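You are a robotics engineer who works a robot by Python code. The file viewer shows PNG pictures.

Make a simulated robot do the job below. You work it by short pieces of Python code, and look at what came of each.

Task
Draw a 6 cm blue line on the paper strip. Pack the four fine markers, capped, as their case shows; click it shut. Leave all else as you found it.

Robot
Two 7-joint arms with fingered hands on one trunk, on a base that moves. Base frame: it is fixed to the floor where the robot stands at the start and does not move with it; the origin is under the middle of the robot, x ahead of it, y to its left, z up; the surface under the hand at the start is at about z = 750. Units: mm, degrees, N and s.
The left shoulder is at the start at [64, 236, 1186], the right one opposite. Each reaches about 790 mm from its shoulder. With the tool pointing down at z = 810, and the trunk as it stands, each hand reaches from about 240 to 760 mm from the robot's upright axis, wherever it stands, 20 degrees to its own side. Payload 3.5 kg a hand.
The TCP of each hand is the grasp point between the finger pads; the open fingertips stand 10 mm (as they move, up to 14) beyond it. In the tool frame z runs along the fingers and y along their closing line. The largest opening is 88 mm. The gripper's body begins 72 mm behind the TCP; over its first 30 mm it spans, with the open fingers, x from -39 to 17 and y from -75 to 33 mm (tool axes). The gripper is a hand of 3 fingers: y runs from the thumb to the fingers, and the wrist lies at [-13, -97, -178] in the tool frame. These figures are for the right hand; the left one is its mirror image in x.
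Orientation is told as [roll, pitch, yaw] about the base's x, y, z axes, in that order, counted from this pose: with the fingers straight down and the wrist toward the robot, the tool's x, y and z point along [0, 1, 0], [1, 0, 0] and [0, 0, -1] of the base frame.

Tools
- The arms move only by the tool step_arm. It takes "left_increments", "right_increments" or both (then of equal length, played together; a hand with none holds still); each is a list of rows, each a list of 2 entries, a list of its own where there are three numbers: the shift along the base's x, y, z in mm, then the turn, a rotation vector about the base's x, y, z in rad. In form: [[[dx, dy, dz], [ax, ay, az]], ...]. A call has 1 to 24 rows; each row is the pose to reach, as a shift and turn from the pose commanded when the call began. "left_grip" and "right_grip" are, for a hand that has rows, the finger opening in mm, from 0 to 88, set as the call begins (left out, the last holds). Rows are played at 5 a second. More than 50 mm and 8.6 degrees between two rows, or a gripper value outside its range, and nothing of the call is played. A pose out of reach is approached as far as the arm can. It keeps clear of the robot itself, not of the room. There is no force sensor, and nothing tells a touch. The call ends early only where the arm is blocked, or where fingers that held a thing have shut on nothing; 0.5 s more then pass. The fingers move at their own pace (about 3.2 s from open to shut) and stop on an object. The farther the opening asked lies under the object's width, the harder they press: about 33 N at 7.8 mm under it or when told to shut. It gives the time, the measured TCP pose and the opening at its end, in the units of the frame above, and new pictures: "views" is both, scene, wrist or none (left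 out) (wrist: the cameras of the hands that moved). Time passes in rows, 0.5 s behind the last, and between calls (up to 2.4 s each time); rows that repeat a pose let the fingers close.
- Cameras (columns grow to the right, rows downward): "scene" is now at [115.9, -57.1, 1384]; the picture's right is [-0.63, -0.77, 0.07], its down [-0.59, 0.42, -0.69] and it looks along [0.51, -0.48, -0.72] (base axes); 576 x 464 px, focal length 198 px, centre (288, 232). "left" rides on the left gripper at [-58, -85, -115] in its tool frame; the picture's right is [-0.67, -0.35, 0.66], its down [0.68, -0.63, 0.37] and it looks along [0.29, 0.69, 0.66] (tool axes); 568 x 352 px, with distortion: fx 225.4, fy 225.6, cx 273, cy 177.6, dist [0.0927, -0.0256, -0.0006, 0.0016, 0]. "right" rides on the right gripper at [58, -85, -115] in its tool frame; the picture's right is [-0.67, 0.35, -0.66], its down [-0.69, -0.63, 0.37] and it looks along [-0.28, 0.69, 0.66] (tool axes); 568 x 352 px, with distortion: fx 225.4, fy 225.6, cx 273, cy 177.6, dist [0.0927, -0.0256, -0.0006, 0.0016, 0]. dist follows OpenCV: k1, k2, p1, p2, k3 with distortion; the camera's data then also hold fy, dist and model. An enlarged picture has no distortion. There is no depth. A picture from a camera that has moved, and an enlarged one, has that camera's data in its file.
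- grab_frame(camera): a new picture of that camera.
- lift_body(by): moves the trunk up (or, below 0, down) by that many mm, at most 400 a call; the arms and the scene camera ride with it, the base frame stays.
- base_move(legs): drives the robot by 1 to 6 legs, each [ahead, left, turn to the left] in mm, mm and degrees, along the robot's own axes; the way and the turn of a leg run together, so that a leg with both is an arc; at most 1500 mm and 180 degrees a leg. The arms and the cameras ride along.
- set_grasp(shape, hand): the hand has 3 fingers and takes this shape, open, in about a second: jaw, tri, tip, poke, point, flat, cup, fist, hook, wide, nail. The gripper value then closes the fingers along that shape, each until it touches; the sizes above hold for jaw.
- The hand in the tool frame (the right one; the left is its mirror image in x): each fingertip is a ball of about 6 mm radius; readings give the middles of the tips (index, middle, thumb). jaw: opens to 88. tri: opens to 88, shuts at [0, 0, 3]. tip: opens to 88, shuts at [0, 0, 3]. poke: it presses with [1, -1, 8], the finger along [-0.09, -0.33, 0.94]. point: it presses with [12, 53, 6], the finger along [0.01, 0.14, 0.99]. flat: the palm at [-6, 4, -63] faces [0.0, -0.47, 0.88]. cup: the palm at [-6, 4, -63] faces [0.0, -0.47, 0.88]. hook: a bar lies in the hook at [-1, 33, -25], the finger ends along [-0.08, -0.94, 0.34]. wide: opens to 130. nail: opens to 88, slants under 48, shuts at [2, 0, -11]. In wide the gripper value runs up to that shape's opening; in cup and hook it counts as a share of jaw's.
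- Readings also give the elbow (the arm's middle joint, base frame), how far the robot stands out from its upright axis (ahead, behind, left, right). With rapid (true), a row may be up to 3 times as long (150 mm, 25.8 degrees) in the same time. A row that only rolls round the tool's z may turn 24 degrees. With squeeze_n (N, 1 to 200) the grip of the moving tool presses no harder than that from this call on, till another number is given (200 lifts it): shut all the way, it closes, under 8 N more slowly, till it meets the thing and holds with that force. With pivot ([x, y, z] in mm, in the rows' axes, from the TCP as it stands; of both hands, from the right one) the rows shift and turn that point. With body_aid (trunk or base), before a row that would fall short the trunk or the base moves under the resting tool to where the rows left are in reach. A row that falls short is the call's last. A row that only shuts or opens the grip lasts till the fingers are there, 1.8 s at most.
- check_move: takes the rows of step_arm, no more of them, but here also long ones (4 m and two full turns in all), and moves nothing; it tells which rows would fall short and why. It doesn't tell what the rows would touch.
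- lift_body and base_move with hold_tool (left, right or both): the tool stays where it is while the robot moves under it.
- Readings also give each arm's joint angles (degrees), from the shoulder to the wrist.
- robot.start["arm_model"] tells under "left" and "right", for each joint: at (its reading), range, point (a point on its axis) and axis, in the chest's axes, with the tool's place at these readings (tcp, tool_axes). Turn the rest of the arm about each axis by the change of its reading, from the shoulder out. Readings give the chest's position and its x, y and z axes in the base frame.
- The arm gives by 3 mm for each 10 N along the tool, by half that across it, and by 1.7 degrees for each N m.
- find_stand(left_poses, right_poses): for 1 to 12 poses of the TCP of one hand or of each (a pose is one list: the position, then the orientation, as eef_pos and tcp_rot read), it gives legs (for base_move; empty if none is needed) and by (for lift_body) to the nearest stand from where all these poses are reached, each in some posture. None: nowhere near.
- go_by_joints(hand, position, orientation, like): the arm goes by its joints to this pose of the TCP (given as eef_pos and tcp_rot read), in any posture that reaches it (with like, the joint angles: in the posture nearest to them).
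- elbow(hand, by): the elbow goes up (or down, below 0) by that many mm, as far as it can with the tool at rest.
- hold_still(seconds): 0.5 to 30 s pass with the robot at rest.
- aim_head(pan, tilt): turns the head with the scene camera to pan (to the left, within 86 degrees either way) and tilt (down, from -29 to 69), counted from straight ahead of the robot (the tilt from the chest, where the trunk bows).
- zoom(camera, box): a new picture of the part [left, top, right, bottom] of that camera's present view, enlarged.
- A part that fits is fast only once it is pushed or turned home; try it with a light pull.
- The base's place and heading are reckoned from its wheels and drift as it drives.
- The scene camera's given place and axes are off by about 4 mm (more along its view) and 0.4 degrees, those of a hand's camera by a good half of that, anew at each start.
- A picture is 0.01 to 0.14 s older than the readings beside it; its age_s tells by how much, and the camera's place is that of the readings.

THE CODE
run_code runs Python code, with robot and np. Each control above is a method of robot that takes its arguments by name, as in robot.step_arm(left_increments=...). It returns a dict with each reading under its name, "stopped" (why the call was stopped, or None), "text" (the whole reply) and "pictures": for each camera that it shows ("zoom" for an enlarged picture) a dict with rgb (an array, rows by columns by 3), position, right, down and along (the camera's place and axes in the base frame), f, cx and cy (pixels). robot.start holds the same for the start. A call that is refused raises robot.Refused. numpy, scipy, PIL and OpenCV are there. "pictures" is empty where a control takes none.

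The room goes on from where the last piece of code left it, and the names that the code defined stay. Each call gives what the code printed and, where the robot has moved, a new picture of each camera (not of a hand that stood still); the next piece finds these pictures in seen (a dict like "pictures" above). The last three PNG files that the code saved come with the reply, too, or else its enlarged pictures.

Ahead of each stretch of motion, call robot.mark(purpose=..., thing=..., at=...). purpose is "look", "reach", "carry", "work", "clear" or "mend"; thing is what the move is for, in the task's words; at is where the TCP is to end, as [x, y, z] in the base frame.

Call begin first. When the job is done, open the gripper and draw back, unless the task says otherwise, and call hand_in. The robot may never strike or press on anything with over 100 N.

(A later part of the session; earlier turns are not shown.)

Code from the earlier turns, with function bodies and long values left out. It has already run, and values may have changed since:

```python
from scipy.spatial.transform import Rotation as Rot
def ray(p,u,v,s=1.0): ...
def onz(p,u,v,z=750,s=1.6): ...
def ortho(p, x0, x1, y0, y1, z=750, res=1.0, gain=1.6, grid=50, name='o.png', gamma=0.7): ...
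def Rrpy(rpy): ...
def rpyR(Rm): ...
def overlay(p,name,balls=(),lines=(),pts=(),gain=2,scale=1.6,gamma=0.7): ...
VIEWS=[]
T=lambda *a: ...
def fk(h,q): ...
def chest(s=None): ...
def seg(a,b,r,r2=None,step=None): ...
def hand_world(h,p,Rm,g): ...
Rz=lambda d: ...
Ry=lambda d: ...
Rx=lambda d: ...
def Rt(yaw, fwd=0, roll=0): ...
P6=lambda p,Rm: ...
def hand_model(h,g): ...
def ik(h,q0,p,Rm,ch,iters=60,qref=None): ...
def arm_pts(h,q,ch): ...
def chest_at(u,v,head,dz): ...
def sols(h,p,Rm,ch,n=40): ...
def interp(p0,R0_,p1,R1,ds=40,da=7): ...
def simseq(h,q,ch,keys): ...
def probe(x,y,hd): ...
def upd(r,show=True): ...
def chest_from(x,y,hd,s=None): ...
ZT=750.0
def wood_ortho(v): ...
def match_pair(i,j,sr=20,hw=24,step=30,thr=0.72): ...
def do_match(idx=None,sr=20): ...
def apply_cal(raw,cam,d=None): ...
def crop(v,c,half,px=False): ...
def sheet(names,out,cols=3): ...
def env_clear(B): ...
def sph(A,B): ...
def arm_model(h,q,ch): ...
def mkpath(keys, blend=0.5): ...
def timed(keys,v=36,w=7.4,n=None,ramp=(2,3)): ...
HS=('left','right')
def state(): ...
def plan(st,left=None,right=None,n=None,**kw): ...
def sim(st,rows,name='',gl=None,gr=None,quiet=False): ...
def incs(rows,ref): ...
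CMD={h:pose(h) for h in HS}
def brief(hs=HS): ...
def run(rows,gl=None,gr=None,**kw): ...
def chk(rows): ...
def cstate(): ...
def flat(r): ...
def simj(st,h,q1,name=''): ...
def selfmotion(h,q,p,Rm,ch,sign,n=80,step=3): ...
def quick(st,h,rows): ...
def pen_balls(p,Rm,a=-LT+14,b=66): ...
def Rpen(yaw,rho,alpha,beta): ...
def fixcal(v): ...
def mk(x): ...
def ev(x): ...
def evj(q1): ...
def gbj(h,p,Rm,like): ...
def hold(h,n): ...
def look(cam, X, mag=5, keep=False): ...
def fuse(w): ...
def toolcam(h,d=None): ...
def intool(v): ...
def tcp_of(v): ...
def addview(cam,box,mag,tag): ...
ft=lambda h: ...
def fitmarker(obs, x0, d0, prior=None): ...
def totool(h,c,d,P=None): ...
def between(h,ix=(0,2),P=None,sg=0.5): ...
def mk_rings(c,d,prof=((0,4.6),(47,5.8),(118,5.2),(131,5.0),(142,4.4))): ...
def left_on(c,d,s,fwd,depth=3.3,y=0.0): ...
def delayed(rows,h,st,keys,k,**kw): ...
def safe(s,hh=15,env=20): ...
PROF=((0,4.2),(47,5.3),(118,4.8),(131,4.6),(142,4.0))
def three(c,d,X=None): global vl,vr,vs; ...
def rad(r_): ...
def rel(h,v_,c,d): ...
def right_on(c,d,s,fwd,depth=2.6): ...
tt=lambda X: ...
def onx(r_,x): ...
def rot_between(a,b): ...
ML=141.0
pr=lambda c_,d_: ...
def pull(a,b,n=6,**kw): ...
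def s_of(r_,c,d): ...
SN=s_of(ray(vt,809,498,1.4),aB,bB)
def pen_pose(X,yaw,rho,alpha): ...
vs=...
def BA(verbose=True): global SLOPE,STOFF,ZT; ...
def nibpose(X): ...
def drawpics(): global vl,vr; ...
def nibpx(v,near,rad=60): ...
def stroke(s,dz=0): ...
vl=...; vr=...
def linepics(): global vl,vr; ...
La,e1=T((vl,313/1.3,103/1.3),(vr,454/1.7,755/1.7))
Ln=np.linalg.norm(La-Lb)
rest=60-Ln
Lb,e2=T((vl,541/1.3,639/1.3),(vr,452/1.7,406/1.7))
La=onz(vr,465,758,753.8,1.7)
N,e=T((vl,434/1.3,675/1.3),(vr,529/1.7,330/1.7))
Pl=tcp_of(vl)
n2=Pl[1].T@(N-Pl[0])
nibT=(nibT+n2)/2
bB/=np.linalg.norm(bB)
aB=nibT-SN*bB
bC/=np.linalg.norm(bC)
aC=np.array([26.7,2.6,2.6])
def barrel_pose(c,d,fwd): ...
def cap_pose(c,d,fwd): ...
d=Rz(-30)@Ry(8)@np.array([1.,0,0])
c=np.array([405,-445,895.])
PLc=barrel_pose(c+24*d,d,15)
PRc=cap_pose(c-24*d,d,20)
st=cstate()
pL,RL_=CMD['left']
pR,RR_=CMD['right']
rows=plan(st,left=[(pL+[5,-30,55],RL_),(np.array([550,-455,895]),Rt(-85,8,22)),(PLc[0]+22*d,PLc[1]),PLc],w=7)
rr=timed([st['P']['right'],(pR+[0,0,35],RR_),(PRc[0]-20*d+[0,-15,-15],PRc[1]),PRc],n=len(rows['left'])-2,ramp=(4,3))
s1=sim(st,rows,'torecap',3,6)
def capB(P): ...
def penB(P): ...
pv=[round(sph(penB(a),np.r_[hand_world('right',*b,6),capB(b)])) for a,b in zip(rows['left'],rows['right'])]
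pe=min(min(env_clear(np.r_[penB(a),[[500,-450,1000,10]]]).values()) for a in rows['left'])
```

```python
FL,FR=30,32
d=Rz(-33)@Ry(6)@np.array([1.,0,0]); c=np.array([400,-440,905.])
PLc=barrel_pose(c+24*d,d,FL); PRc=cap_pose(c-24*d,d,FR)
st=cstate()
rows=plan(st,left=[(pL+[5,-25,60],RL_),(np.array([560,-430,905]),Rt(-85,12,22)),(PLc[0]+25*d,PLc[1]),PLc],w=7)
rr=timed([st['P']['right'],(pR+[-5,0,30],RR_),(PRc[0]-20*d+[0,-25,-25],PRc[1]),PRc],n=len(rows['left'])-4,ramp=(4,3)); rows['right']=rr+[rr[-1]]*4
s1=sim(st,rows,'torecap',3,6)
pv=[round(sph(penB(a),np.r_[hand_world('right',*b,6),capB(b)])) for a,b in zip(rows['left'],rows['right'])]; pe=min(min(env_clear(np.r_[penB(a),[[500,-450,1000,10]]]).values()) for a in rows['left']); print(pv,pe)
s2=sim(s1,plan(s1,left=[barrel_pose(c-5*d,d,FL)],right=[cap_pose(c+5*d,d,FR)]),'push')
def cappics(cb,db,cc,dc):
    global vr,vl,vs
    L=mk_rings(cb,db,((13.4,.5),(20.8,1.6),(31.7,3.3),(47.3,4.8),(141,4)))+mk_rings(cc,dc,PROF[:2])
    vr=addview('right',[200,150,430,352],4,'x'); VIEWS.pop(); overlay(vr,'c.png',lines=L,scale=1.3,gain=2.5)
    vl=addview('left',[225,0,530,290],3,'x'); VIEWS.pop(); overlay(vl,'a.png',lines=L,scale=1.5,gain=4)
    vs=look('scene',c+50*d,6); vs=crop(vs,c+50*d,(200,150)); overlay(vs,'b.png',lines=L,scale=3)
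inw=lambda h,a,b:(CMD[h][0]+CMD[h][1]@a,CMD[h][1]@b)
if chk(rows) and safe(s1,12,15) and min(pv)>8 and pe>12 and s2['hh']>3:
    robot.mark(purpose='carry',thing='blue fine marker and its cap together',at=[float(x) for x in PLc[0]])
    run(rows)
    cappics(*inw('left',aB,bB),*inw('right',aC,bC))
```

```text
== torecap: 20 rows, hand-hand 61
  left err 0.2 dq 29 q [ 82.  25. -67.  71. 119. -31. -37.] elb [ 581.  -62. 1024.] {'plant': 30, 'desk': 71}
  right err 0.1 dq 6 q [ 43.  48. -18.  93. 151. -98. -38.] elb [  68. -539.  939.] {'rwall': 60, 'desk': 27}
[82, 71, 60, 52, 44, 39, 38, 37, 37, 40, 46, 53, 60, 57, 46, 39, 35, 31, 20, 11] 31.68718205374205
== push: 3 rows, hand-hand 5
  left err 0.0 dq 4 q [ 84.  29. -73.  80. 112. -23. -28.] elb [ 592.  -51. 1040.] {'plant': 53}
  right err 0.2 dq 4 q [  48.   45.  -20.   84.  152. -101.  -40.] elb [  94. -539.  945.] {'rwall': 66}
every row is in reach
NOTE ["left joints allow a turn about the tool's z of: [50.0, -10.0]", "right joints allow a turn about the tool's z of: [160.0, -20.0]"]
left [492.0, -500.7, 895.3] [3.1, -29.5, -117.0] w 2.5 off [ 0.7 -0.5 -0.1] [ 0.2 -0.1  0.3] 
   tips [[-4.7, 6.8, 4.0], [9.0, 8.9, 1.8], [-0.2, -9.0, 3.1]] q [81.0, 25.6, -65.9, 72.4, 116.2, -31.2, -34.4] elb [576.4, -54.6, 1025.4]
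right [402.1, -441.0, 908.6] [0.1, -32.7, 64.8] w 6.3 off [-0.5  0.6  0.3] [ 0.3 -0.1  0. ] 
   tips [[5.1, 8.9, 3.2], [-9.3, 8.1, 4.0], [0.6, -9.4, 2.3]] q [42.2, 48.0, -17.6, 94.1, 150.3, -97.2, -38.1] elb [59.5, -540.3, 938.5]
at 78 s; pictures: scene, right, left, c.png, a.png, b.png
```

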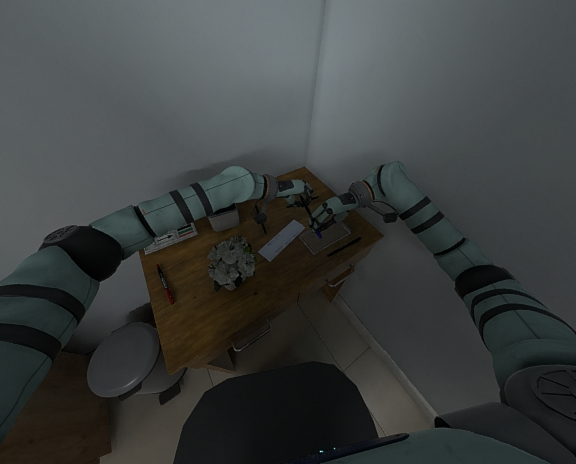

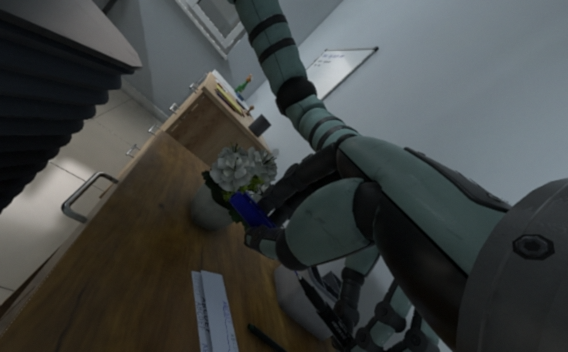

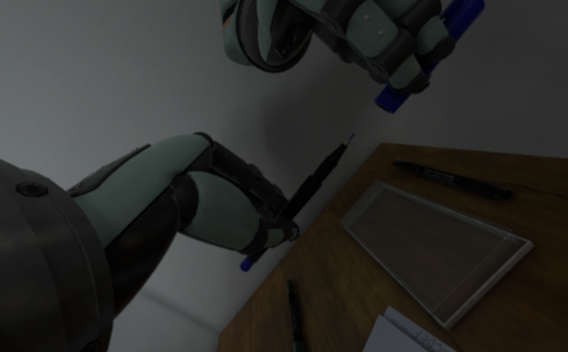

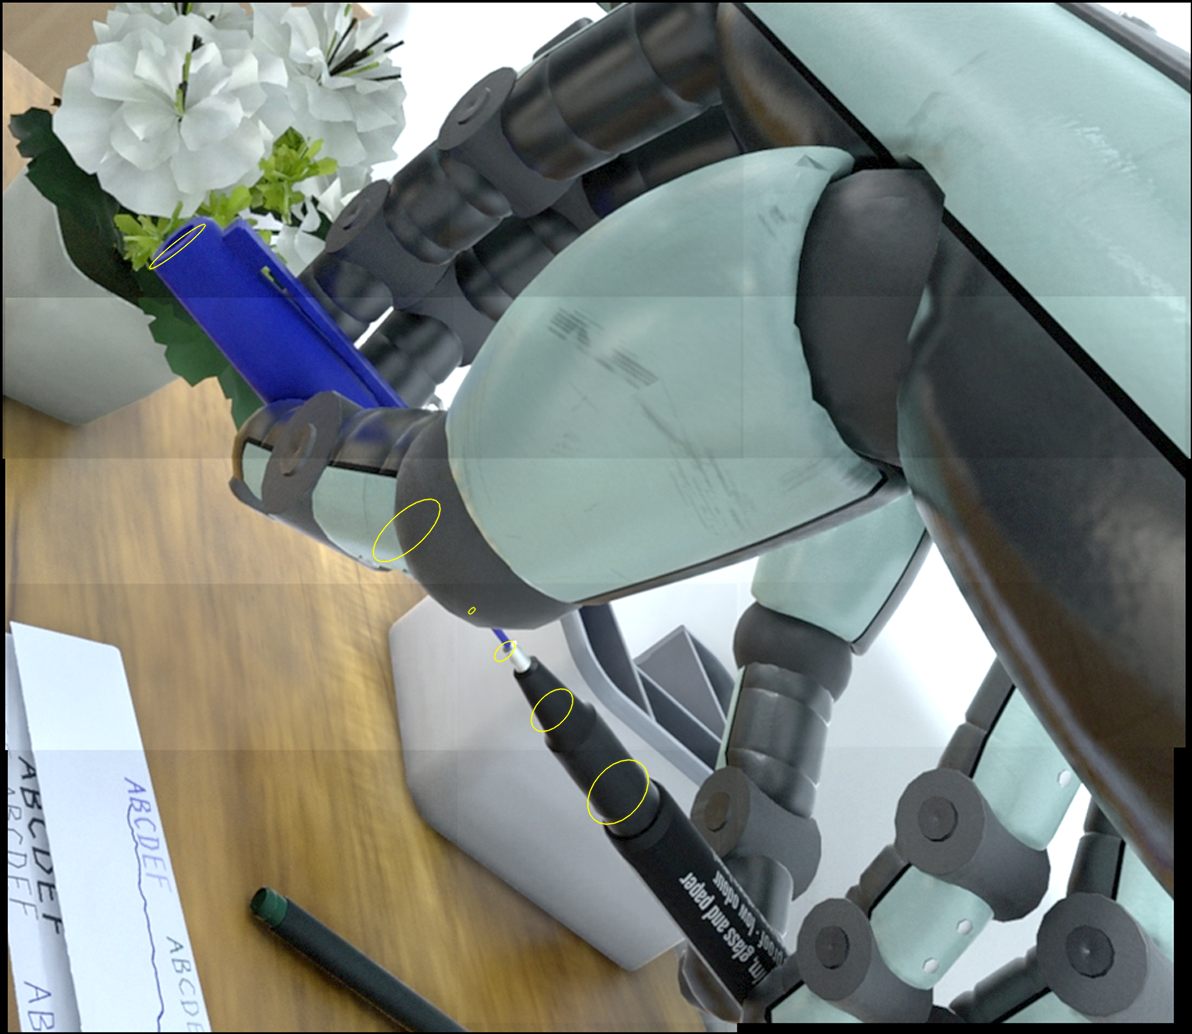

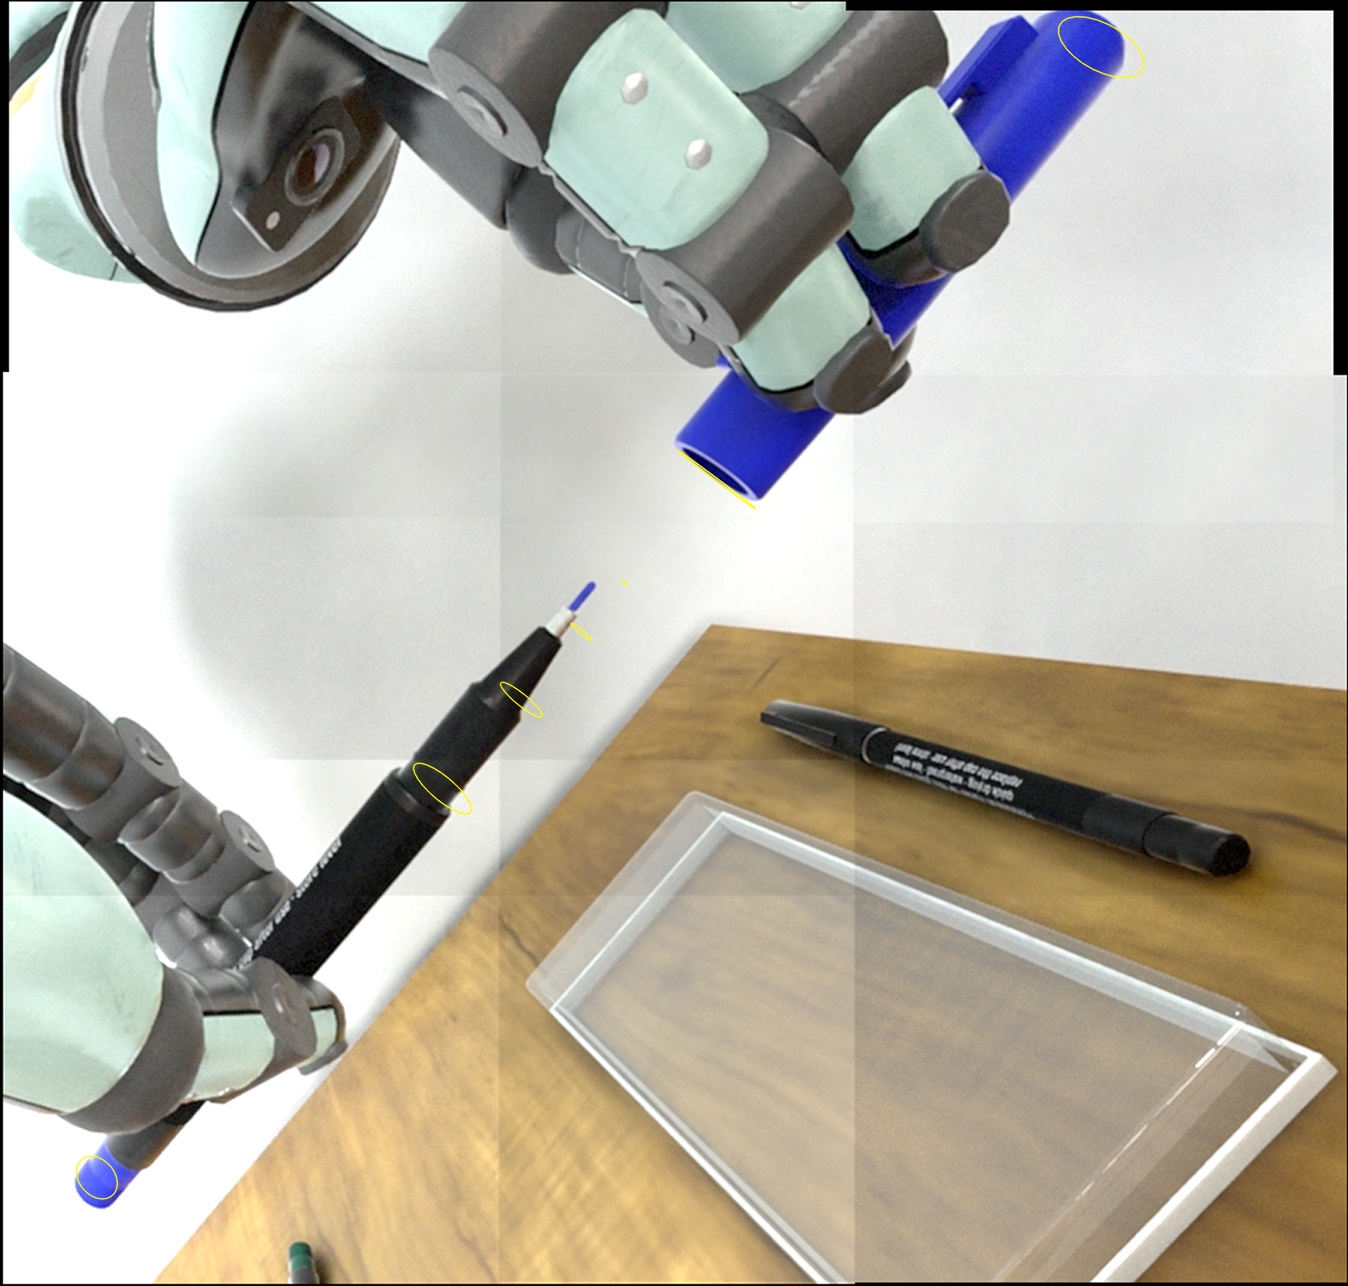

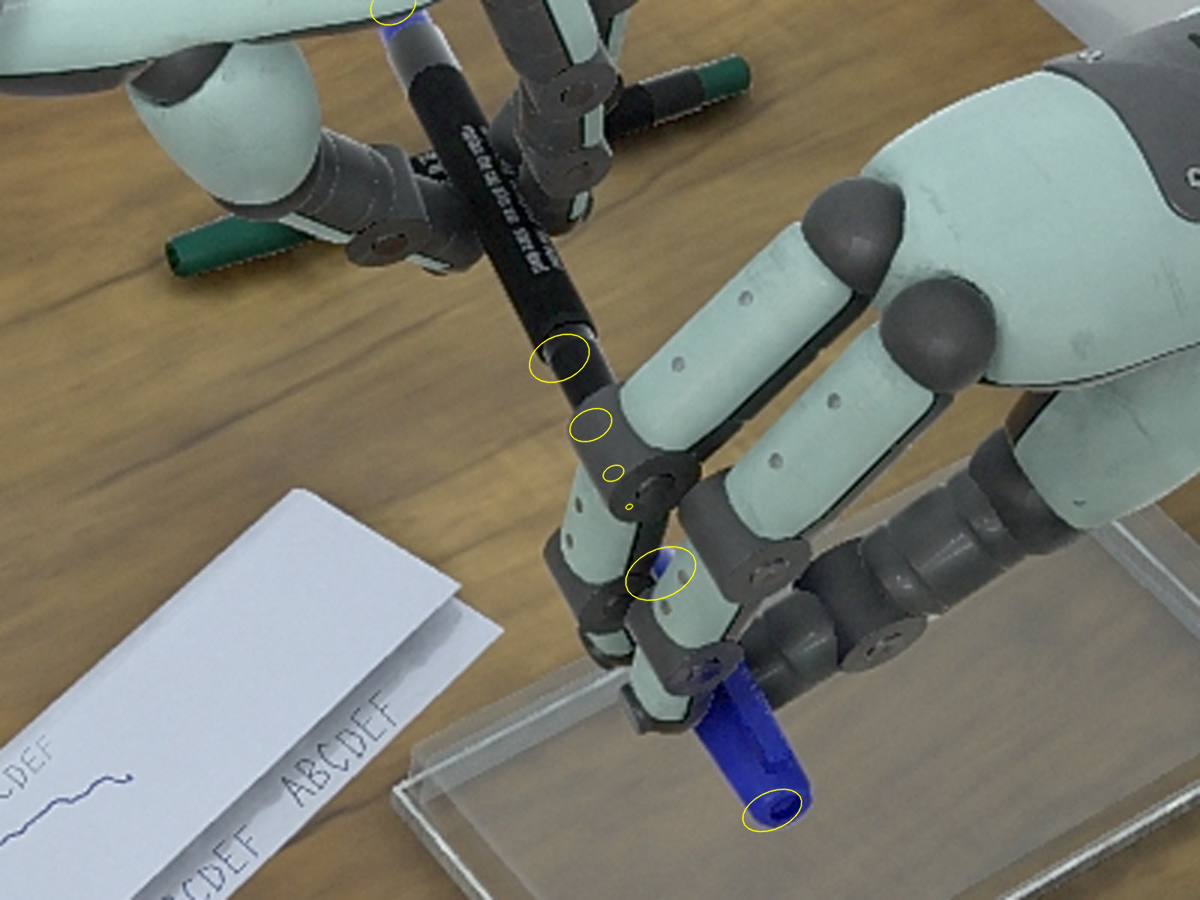

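```python
cb,db=fitmarker([(ray(vl,100,1186,1.5),ML,.5),(ray(vl,425,791,1.5),47.3,.5),(ray(vl,593,584,1.5),13.4,.4),(ray(vl,552,631,1.5),20.8,.4),(ray(vr,525,667,1.3),20.8,.5),(ray(vr,637,812,1.3),47.3,.6),(ray(vr,735,935,1.3),None,.7),(ray(vs,566,345,3),47.3,.6),(ray(vs,436,88,3),None,.6)],*inw('left',aB,bB))
cc,dc=fitmarker([(ray(vl,718,471,1.5),47,.4),(ray(vl,1083,42,1.5),0,.6),(ray(vr,180,241,1.3),0,.5),(ray(vr,283,363,1.3),None,.5),(ray(vs,783,804,3),0,.6),(ray(vs,735,715,3),None,.6)],*inw('right',aC,bC))
print(cb,db*100,cc,dc*100,'angle',np.degrees(np.arccos(db@dc)))
rel('left',vl,cb,db); rel('right',vr,cc,dc)
mouth=cc+47*dc; off=(mouth-cb)-((mouth-cb)@db)*db; print('mouth off barrel axis',off,'s',(mouth-cb)@db)
# parts relative to the commanded poses
aB,bB=totool('left',cb,db,CMD['left']); aC,bC=totool('right',cc,dc,CMD['right'])
def moved(h,a,b,c_,d_):
    Rm=CMD[h][1]; Rm=rot_between(Rm@b,d_)@Rm; return c_-Rm@a,Rm
d=(db+dc)/np.linalg.norm(db+dc); c=mouth-off/2-23*d
def pair(gap): return moved('left',aB,bB,c+gap/2*d,d),moved('right',aC,bC,c-gap/2*d,d)
seq=[pair(g_) for g_ in (47,43,38,33,28,24,21,20)]
rows={'left':[s[0] for s in seq],'right':[s[1] for s in seq]}
print([np.degrees(Rot.from_matrix(rows[h][0][1]@CMD[h][1].T).magnitude()).round(1) for h in HS])
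s1=sim(cstate(),rows,'insert')
if chk(rows) and safe(s1,10) and np.linalg.norm(off)<7:
    robot.mark(purpose='work',thing='slide the blue nib into its cap',at=[float(x) for x in pair(0)[0][0]])
    run(rows); cappics(*inw('left',aB,bB),*inw('right',aC,bC))
```

```text
fit resid 0.73
fit resid 0.54
[ 420.8 -456.4  904.7] [ 83.8 -52.9 -13.4] [ 378.9 -428.   908.7] [ 86.7 -48.7 -10.5] angle 3.3691128879030807
left [-82.7  -1.7 -16.5] [97.7  1.3 21.5] [(80.7, array([-0.8,  7.5,  3.2])), (93.7, array([ 0.3,  9.4, -1.8])), (84.7, array([-0.2, -8.4,  1.4]))]
right [26.1  1.8  1.4] [-99.2 -11.6   4.9] [(20.1, array([-1.1,  9.4,  0.8])), (34.5, array([-1.2, 10.3,  0.9])), (26.6, array([ 0.9, -8.1, -0.4]))]
mouth off barrel axis [ 2.   3.5 -1.4] s -3.75546473881893
[np.float64(1.7), np.float64(1.7)]
== insert: 8 rows, hand-hand 29
  left err 0.1 dq 3 q [ 83.  29. -71.  79. 109. -24. -27.] elb [ 592.  -50. 1035.] {'plant': 53}
  right err 0.0 dq 1 q [ 44.  47. -19.  90. 150. -98. -38.] elb [  77. -541.  942.] {'rwall': 65}
every row is in reach
NOTE ["left joints allow a turn about the tool's z of: [70.0, 0.0]", "right joints allow a turn about the tool's z of: [210.0, -20.0]"]
left [480.0, -487.0, 897.7] [3.9, -29.7, -116.0] w 2.5 off [ 0.7  1.1 -0.3] [-0.   0.1  0.2] 
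   tips [[-4.7, 6.8, 4.0], [9.0, 8.9, 1.8], [-0.2, -9.0, 3.1]] q [84.4, 30.0, -73.2, 80.3, 109.7, -22.3, -26.1] elb [593.7, -48.6, 1039.8]
right [412.7, -450.3, 908.2] [0.8, -32.6, 62.9] w 6.3 off [-1.2 -0.2  0.6] [ 0.2 -0.3 -0.1] 
   tips [[5.1, 8.9, 3.2], [-9.3, 8.1, 4.0], [0.6, -9.4, 2.3]] q [44.3, 47.3, -18.3, 91.0, 149.9, -97.2, -37.8] elb [73.5, -542.2, 941.7]
at 81 s; pictures: scene, right, left, c.png, a.png, b.png
```

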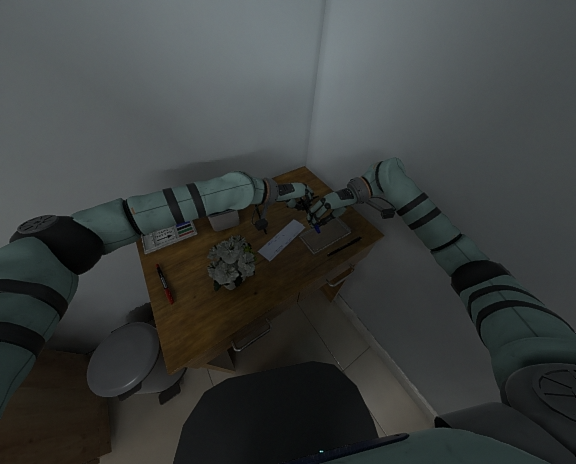

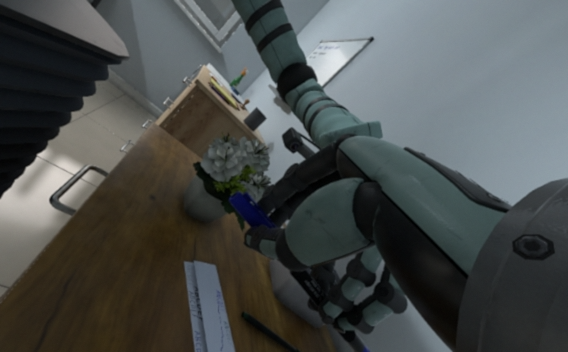

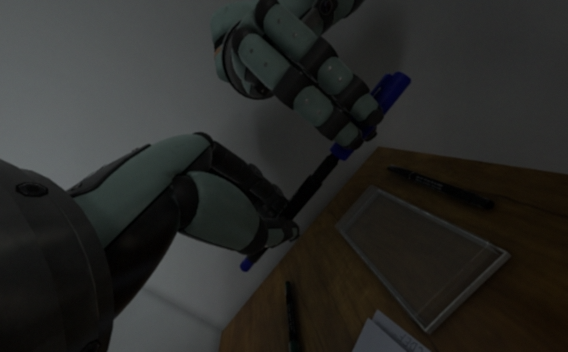

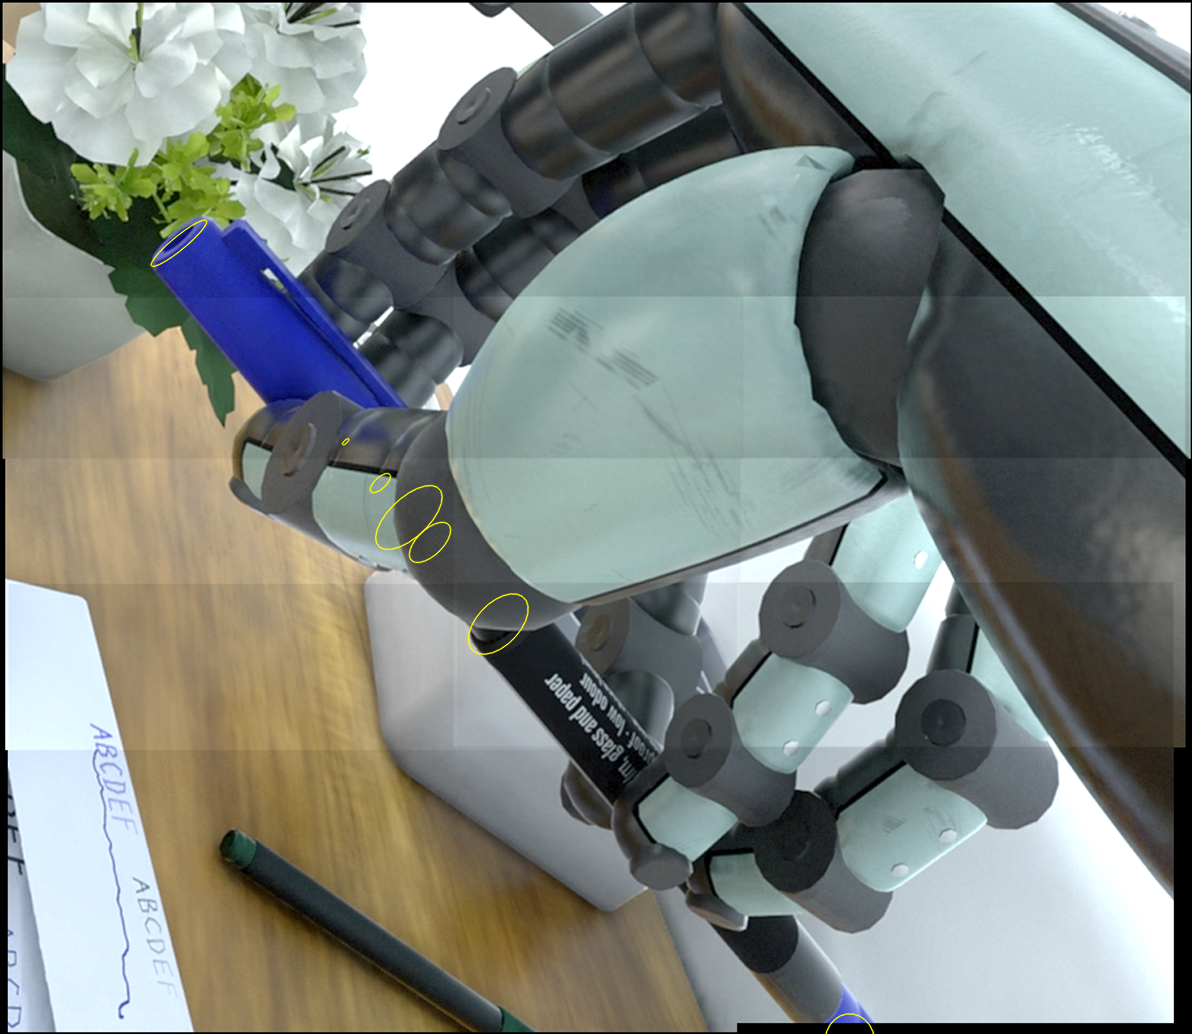

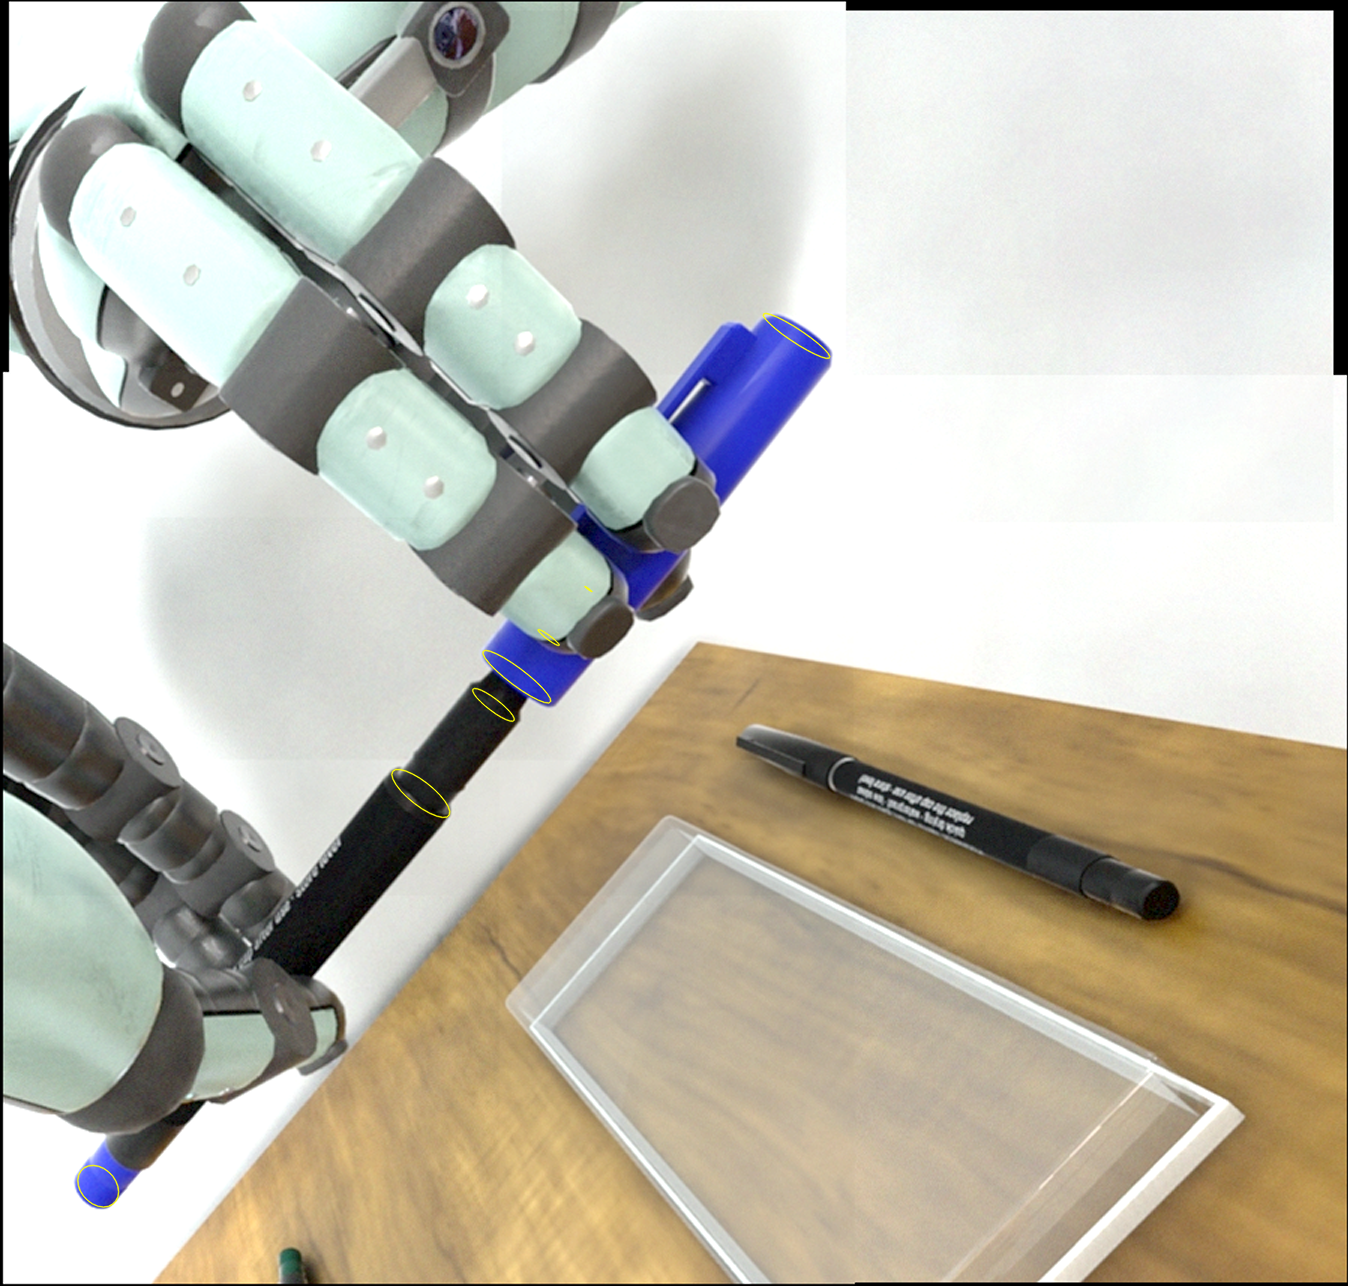

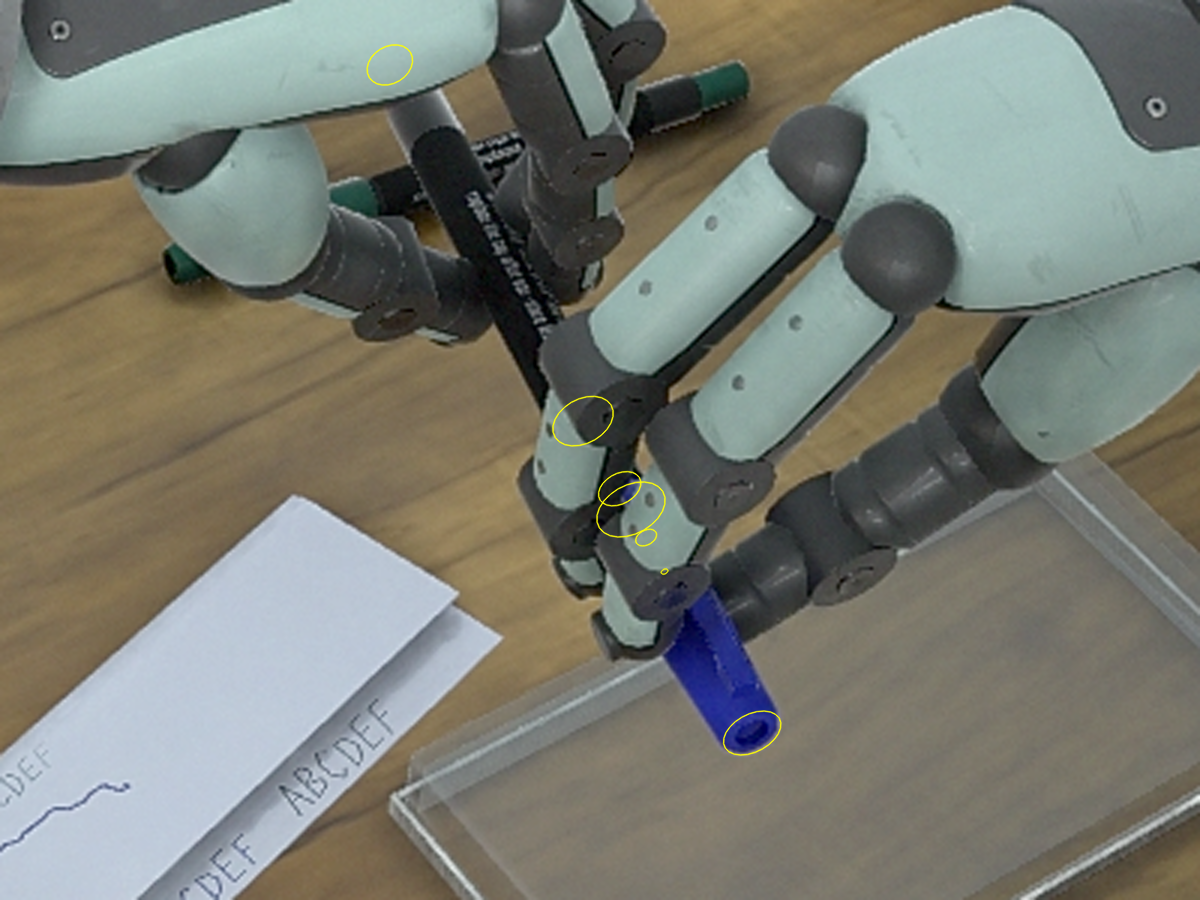

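```python
print(c,d,aB,bB,aC,bC)
print(CMD['left'][0],CMD['right'][0],pair(20)[0][0],pair(20)[1][0])
brief()
cappics(*inw('left',aB,bB),*inw('right',aC,bC))
```

```text
[ 399.1 -441.   907.2] [ 0.9 -0.5 -0.1] [-82.   -1.2 -15.8] [1.  0.  0.2] [27.2  2.1  0.8] [-1.  -0.1  0. ]
[ 479.3 -488.1  898. ] [ 413.9 -450.1  907.6] [ 479.3 -488.1  898. ] [ 413.9 -450.1  907.6]
left [480.0, -487.0, 897.7] [3.9, -29.7, -116.0] w 2.5 off [ 0.7  1.1 -0.3] [-0.   0.1  0.2] 
   tips [[-4.7, 6.8, 4.0], [9.0, 8.9, 1.8], [-0.2, -9.0, 3.1]] q [84.4, 30.0, -73.2, 80.3, 109.7, -22.3, -26.1] elb [593.7, -48.6, 1039.8]
right [412.7, -450.3, 908.2] [0.8, -32.6, 62.9] w 6.3 off [-1.2 -0.2  0.6] [ 0.2 -0.3 -0.1] 
   tips [[5.1, 8.9, 3.2], [-9.3, 8.1, 4.0], [0.6, -9.4, 2.3]] q [44.3, 47.3, -18.3, 91.0, 149.9, -97.2, -37.8] elb [73.5, -542.2, 941.7]
at 81 s; pictures: c.png, a.png, b.png
```

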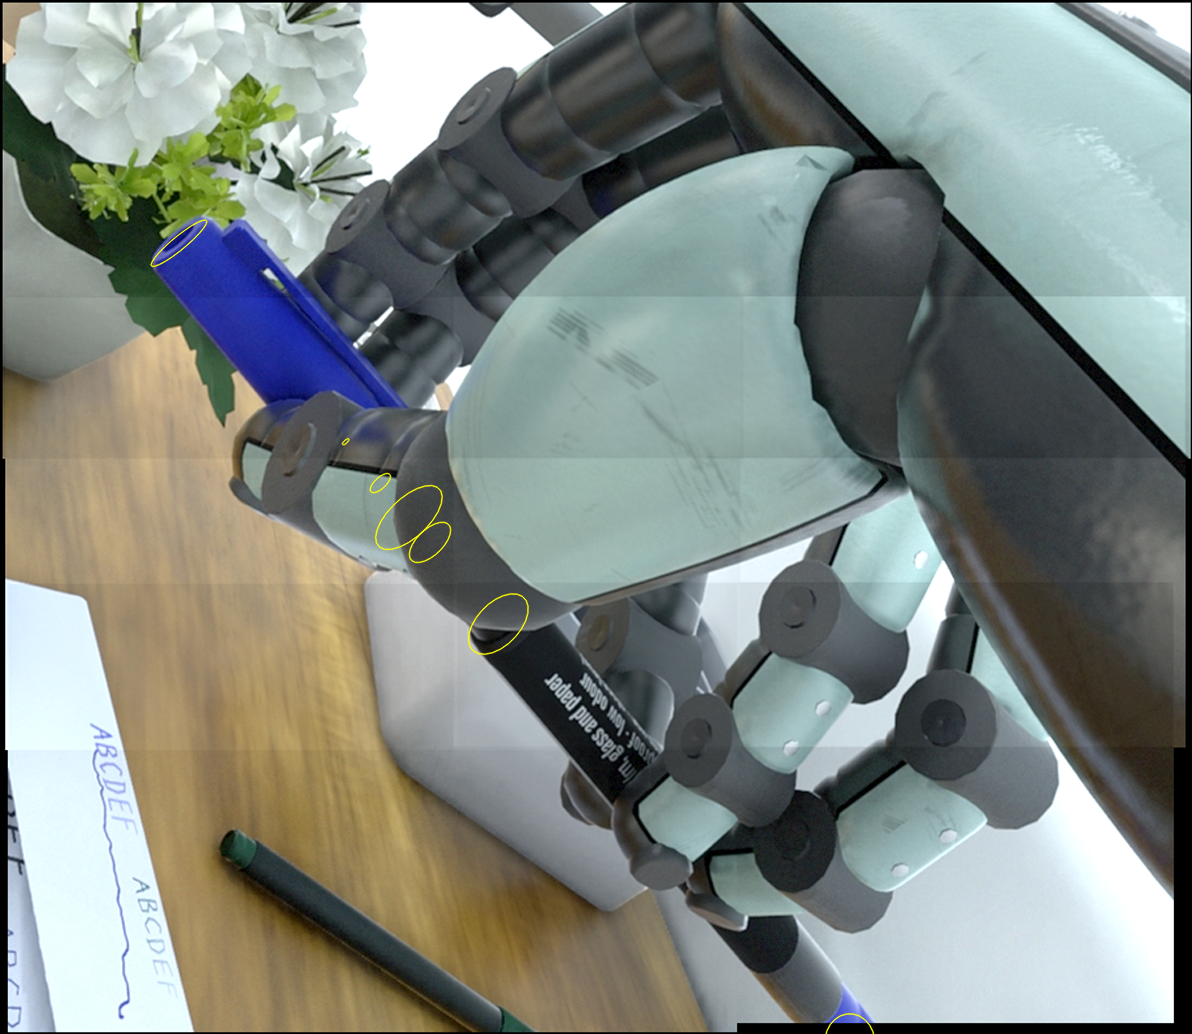

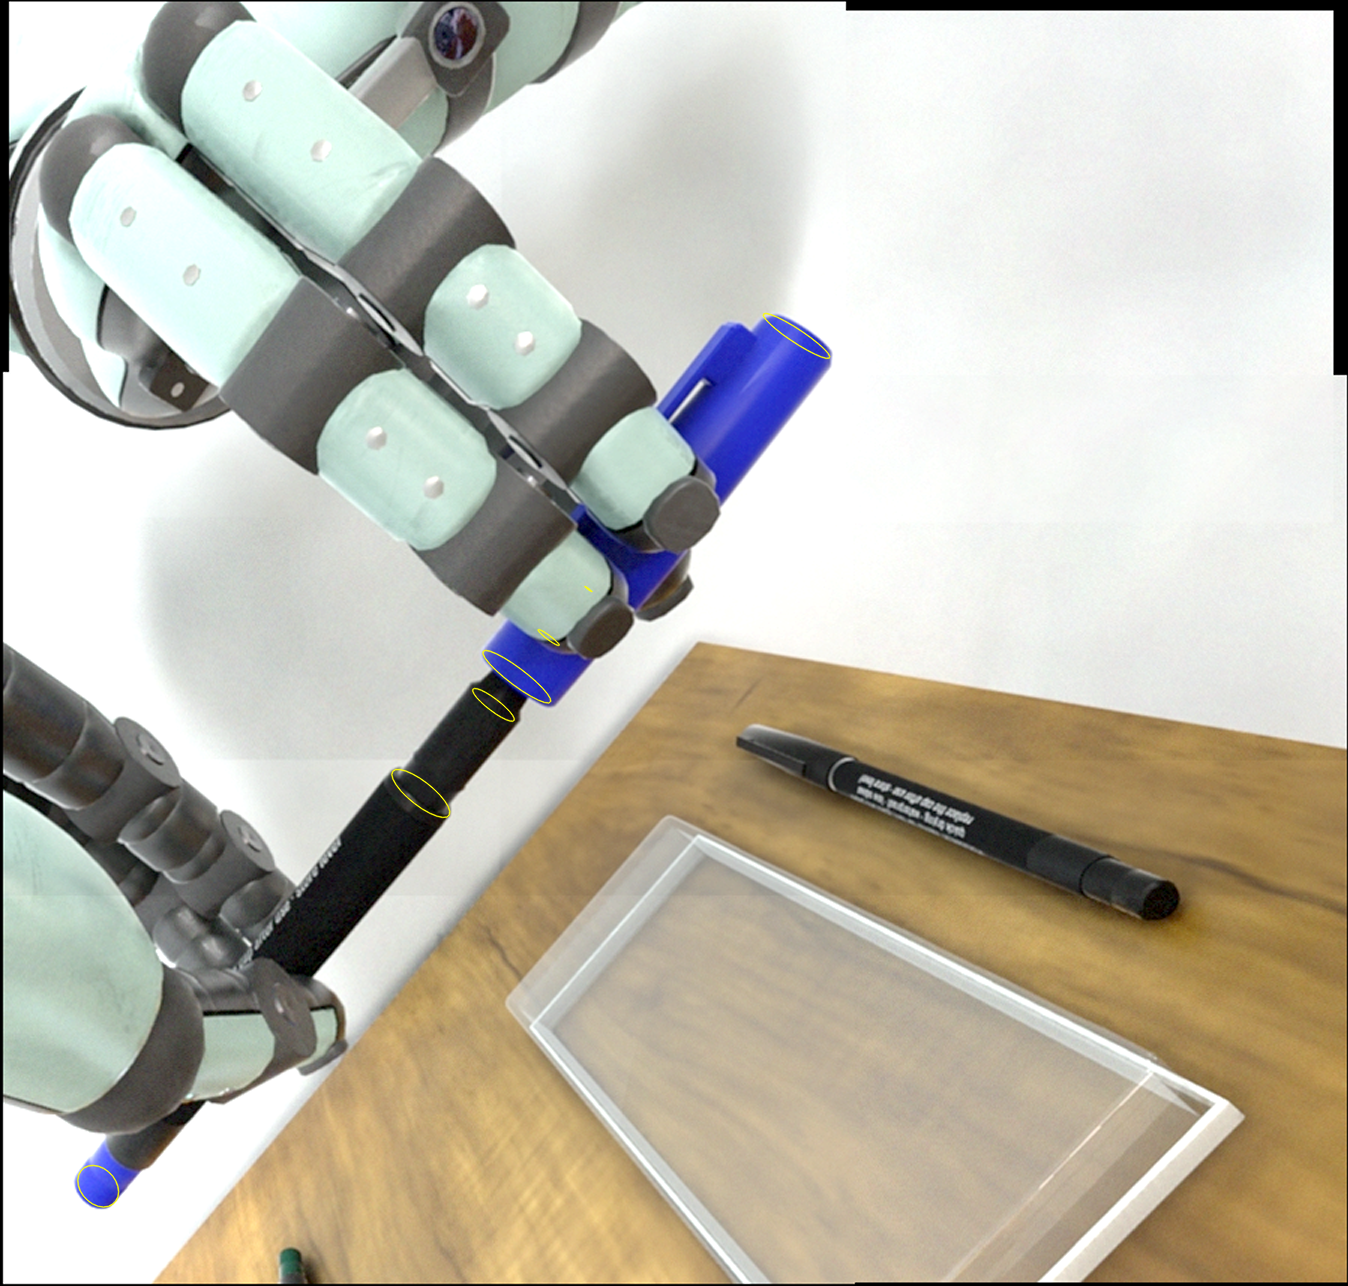

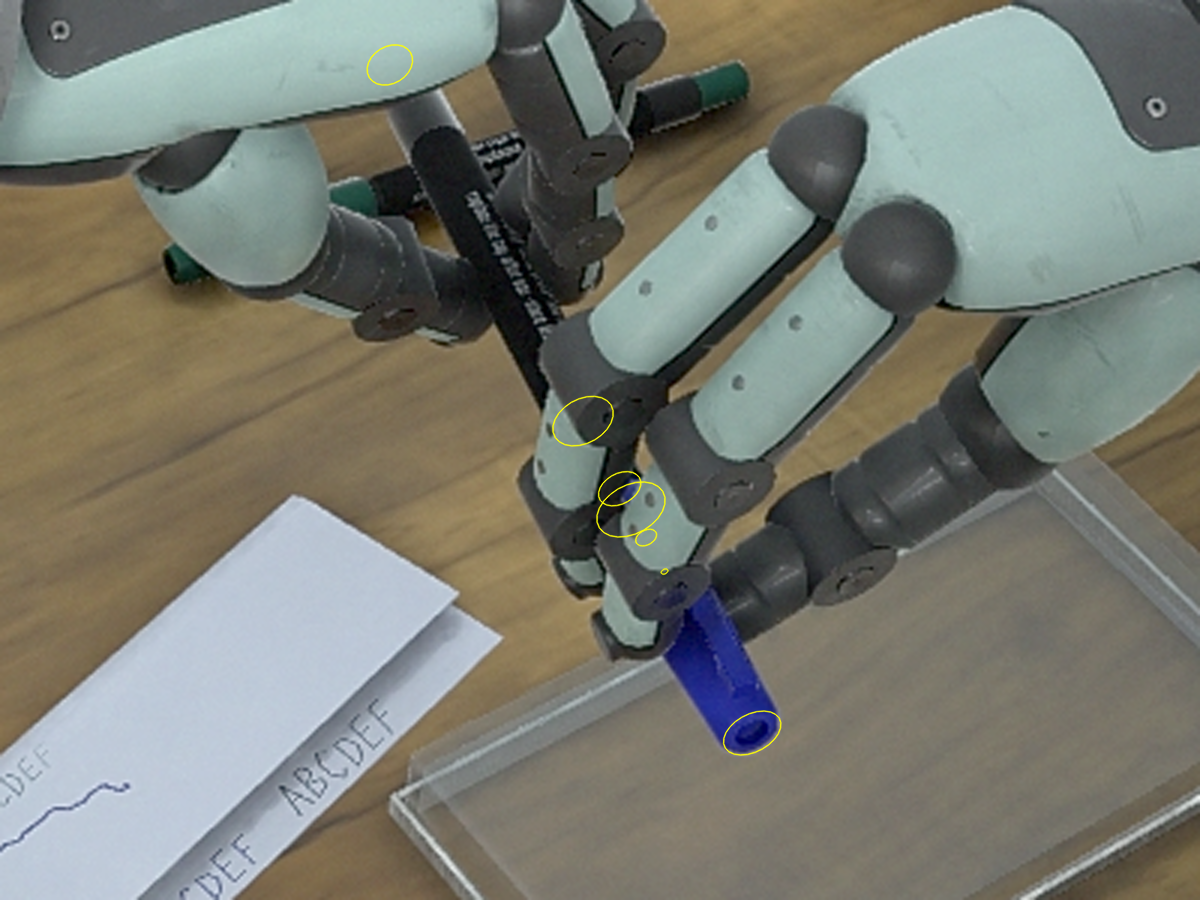

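```python
gs=[17,12,7,3,0,-3,-6,-8]
rows={'left':[pair(g)[0] for g in gs],'right':[pair(g)[1] for g in gs]}
s=sim(cstate(),rows,'push')
if s['hh']>3 and chk(rows):
    robot.mark(purpose='work',thing='blue marker cap',at=[float(x) for x in rows['left'][-1][0]])
    run(rows,gl=0,gr=0,squeeze_n=15)
    cappics(*inw('left',aB,bB),*inw('right',aC,bC))
```

```text
== push: 8 rows, hand-hand 2
  left err 0.1 dq 1 q [ 86.  31. -76.  83. 106. -19. -22.] elb [ 597.  -48. 1051.] {'plant': 52}
  right err 0.1 dq 2 q [ 47.  46. -19.  86. 151. -99. -39.] elb [  90. -541.  944.] {'rwall': 66}
at 81 s; pictures: none, as the robot has not moved
```

```python
st=cstate()
for g in [20,10,0,-4,-8,-12]:
    PL,PR=pair(g)
    A=hand_world('left',*PL,st['g']['left']); B=hand_world('right',*PR,st['g']['right'])
    D=np.linalg.norm(A[:,None,:3]-B[None,:,:3],axis=2)-A[:,None,3]-B[None,:,3]
    i,j=np.unravel_index(D.argmin(),D.shape)
    print(g,D.min().round(1),PL[1].T@(A[i,:3]-PL[0]),A[i,3],PR[1].T@(B[j,:3]-PR[0]),B[j,3])
```

```text
20 29.5 [ -7.  24. -62.] 11.0 [-13.   27.8 -46.3] 10.2
10 19.8 [ -7.  24. -62.] 11.0 [-13.   27.8 -46.3] 10.2
0 10.4 [ -7.   25.7 -54.1] 10.6 [-13.   27.8 -46.3] 10.2
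-4 6.4 [ -7.   25.7 -54.1] 10.6 [-13.   27.8 -46.3] 10.2
-8 2.5 [ -7.   25.7 -54.1] 10.6 [-13.   27.8 -46.3] 10.2
-12 -1.4 [ -7.   25.7 -54.1] 10.6 [-13.   27.8 -46.3] 10.2
at 81 s; pictures: none, as the robot has not moved
```

```python
if chk(rows):
    robot.mark(purpose='work',thing='blue marker cap',at=[float(x) for x in rows['left'][-1][0]])
    run(rows,gl=0,gr=0,squeeze_n=15)
    cappics(*inw('left',aB,bB),*inw('right',aC,bC))
```

```text
every row is in reach
NOTE ["left joints allow a turn about the tool's z of: [90.0, 0.0]", "right joints allow a turn about the tool's z of: [210.0, -20.0]"]
left [469.4, -481.5, 898.8] [4.1, -29.5, -116.0] w 2.4 off [ 2.1 -0.5 -0.8] [ 0.1 -0.1  0.3] 
   tips [[-1.5, 7.0, 3.5], [9.0, 8.9, 1.8], [2.3, -8.1, 3.2]] q [86.6, 31.6, -77.0, 84.0, 104.6, -18.3, -20.1] elb [595.8, -46.3, 1055.7]
right [424.5, -455.6, 907.5] [0.8, -32.6, 62.9] w 6.2 off [-1.3  1.6  1.6] [ 0.2 -0.3 -0.1] 
   tips [[5.0, 11.3, 2.9], [-9.0, 7.8, 2.6], [2.2, -8.8, 1.4]] q [46.5, 46.2, -19.2, 87.3, 150.3, -98.6, -38.4] elb [85.5, -541.3, 945.1]
at 83 s; pictures: scene, right, left, c.png, a.png, b.png
```

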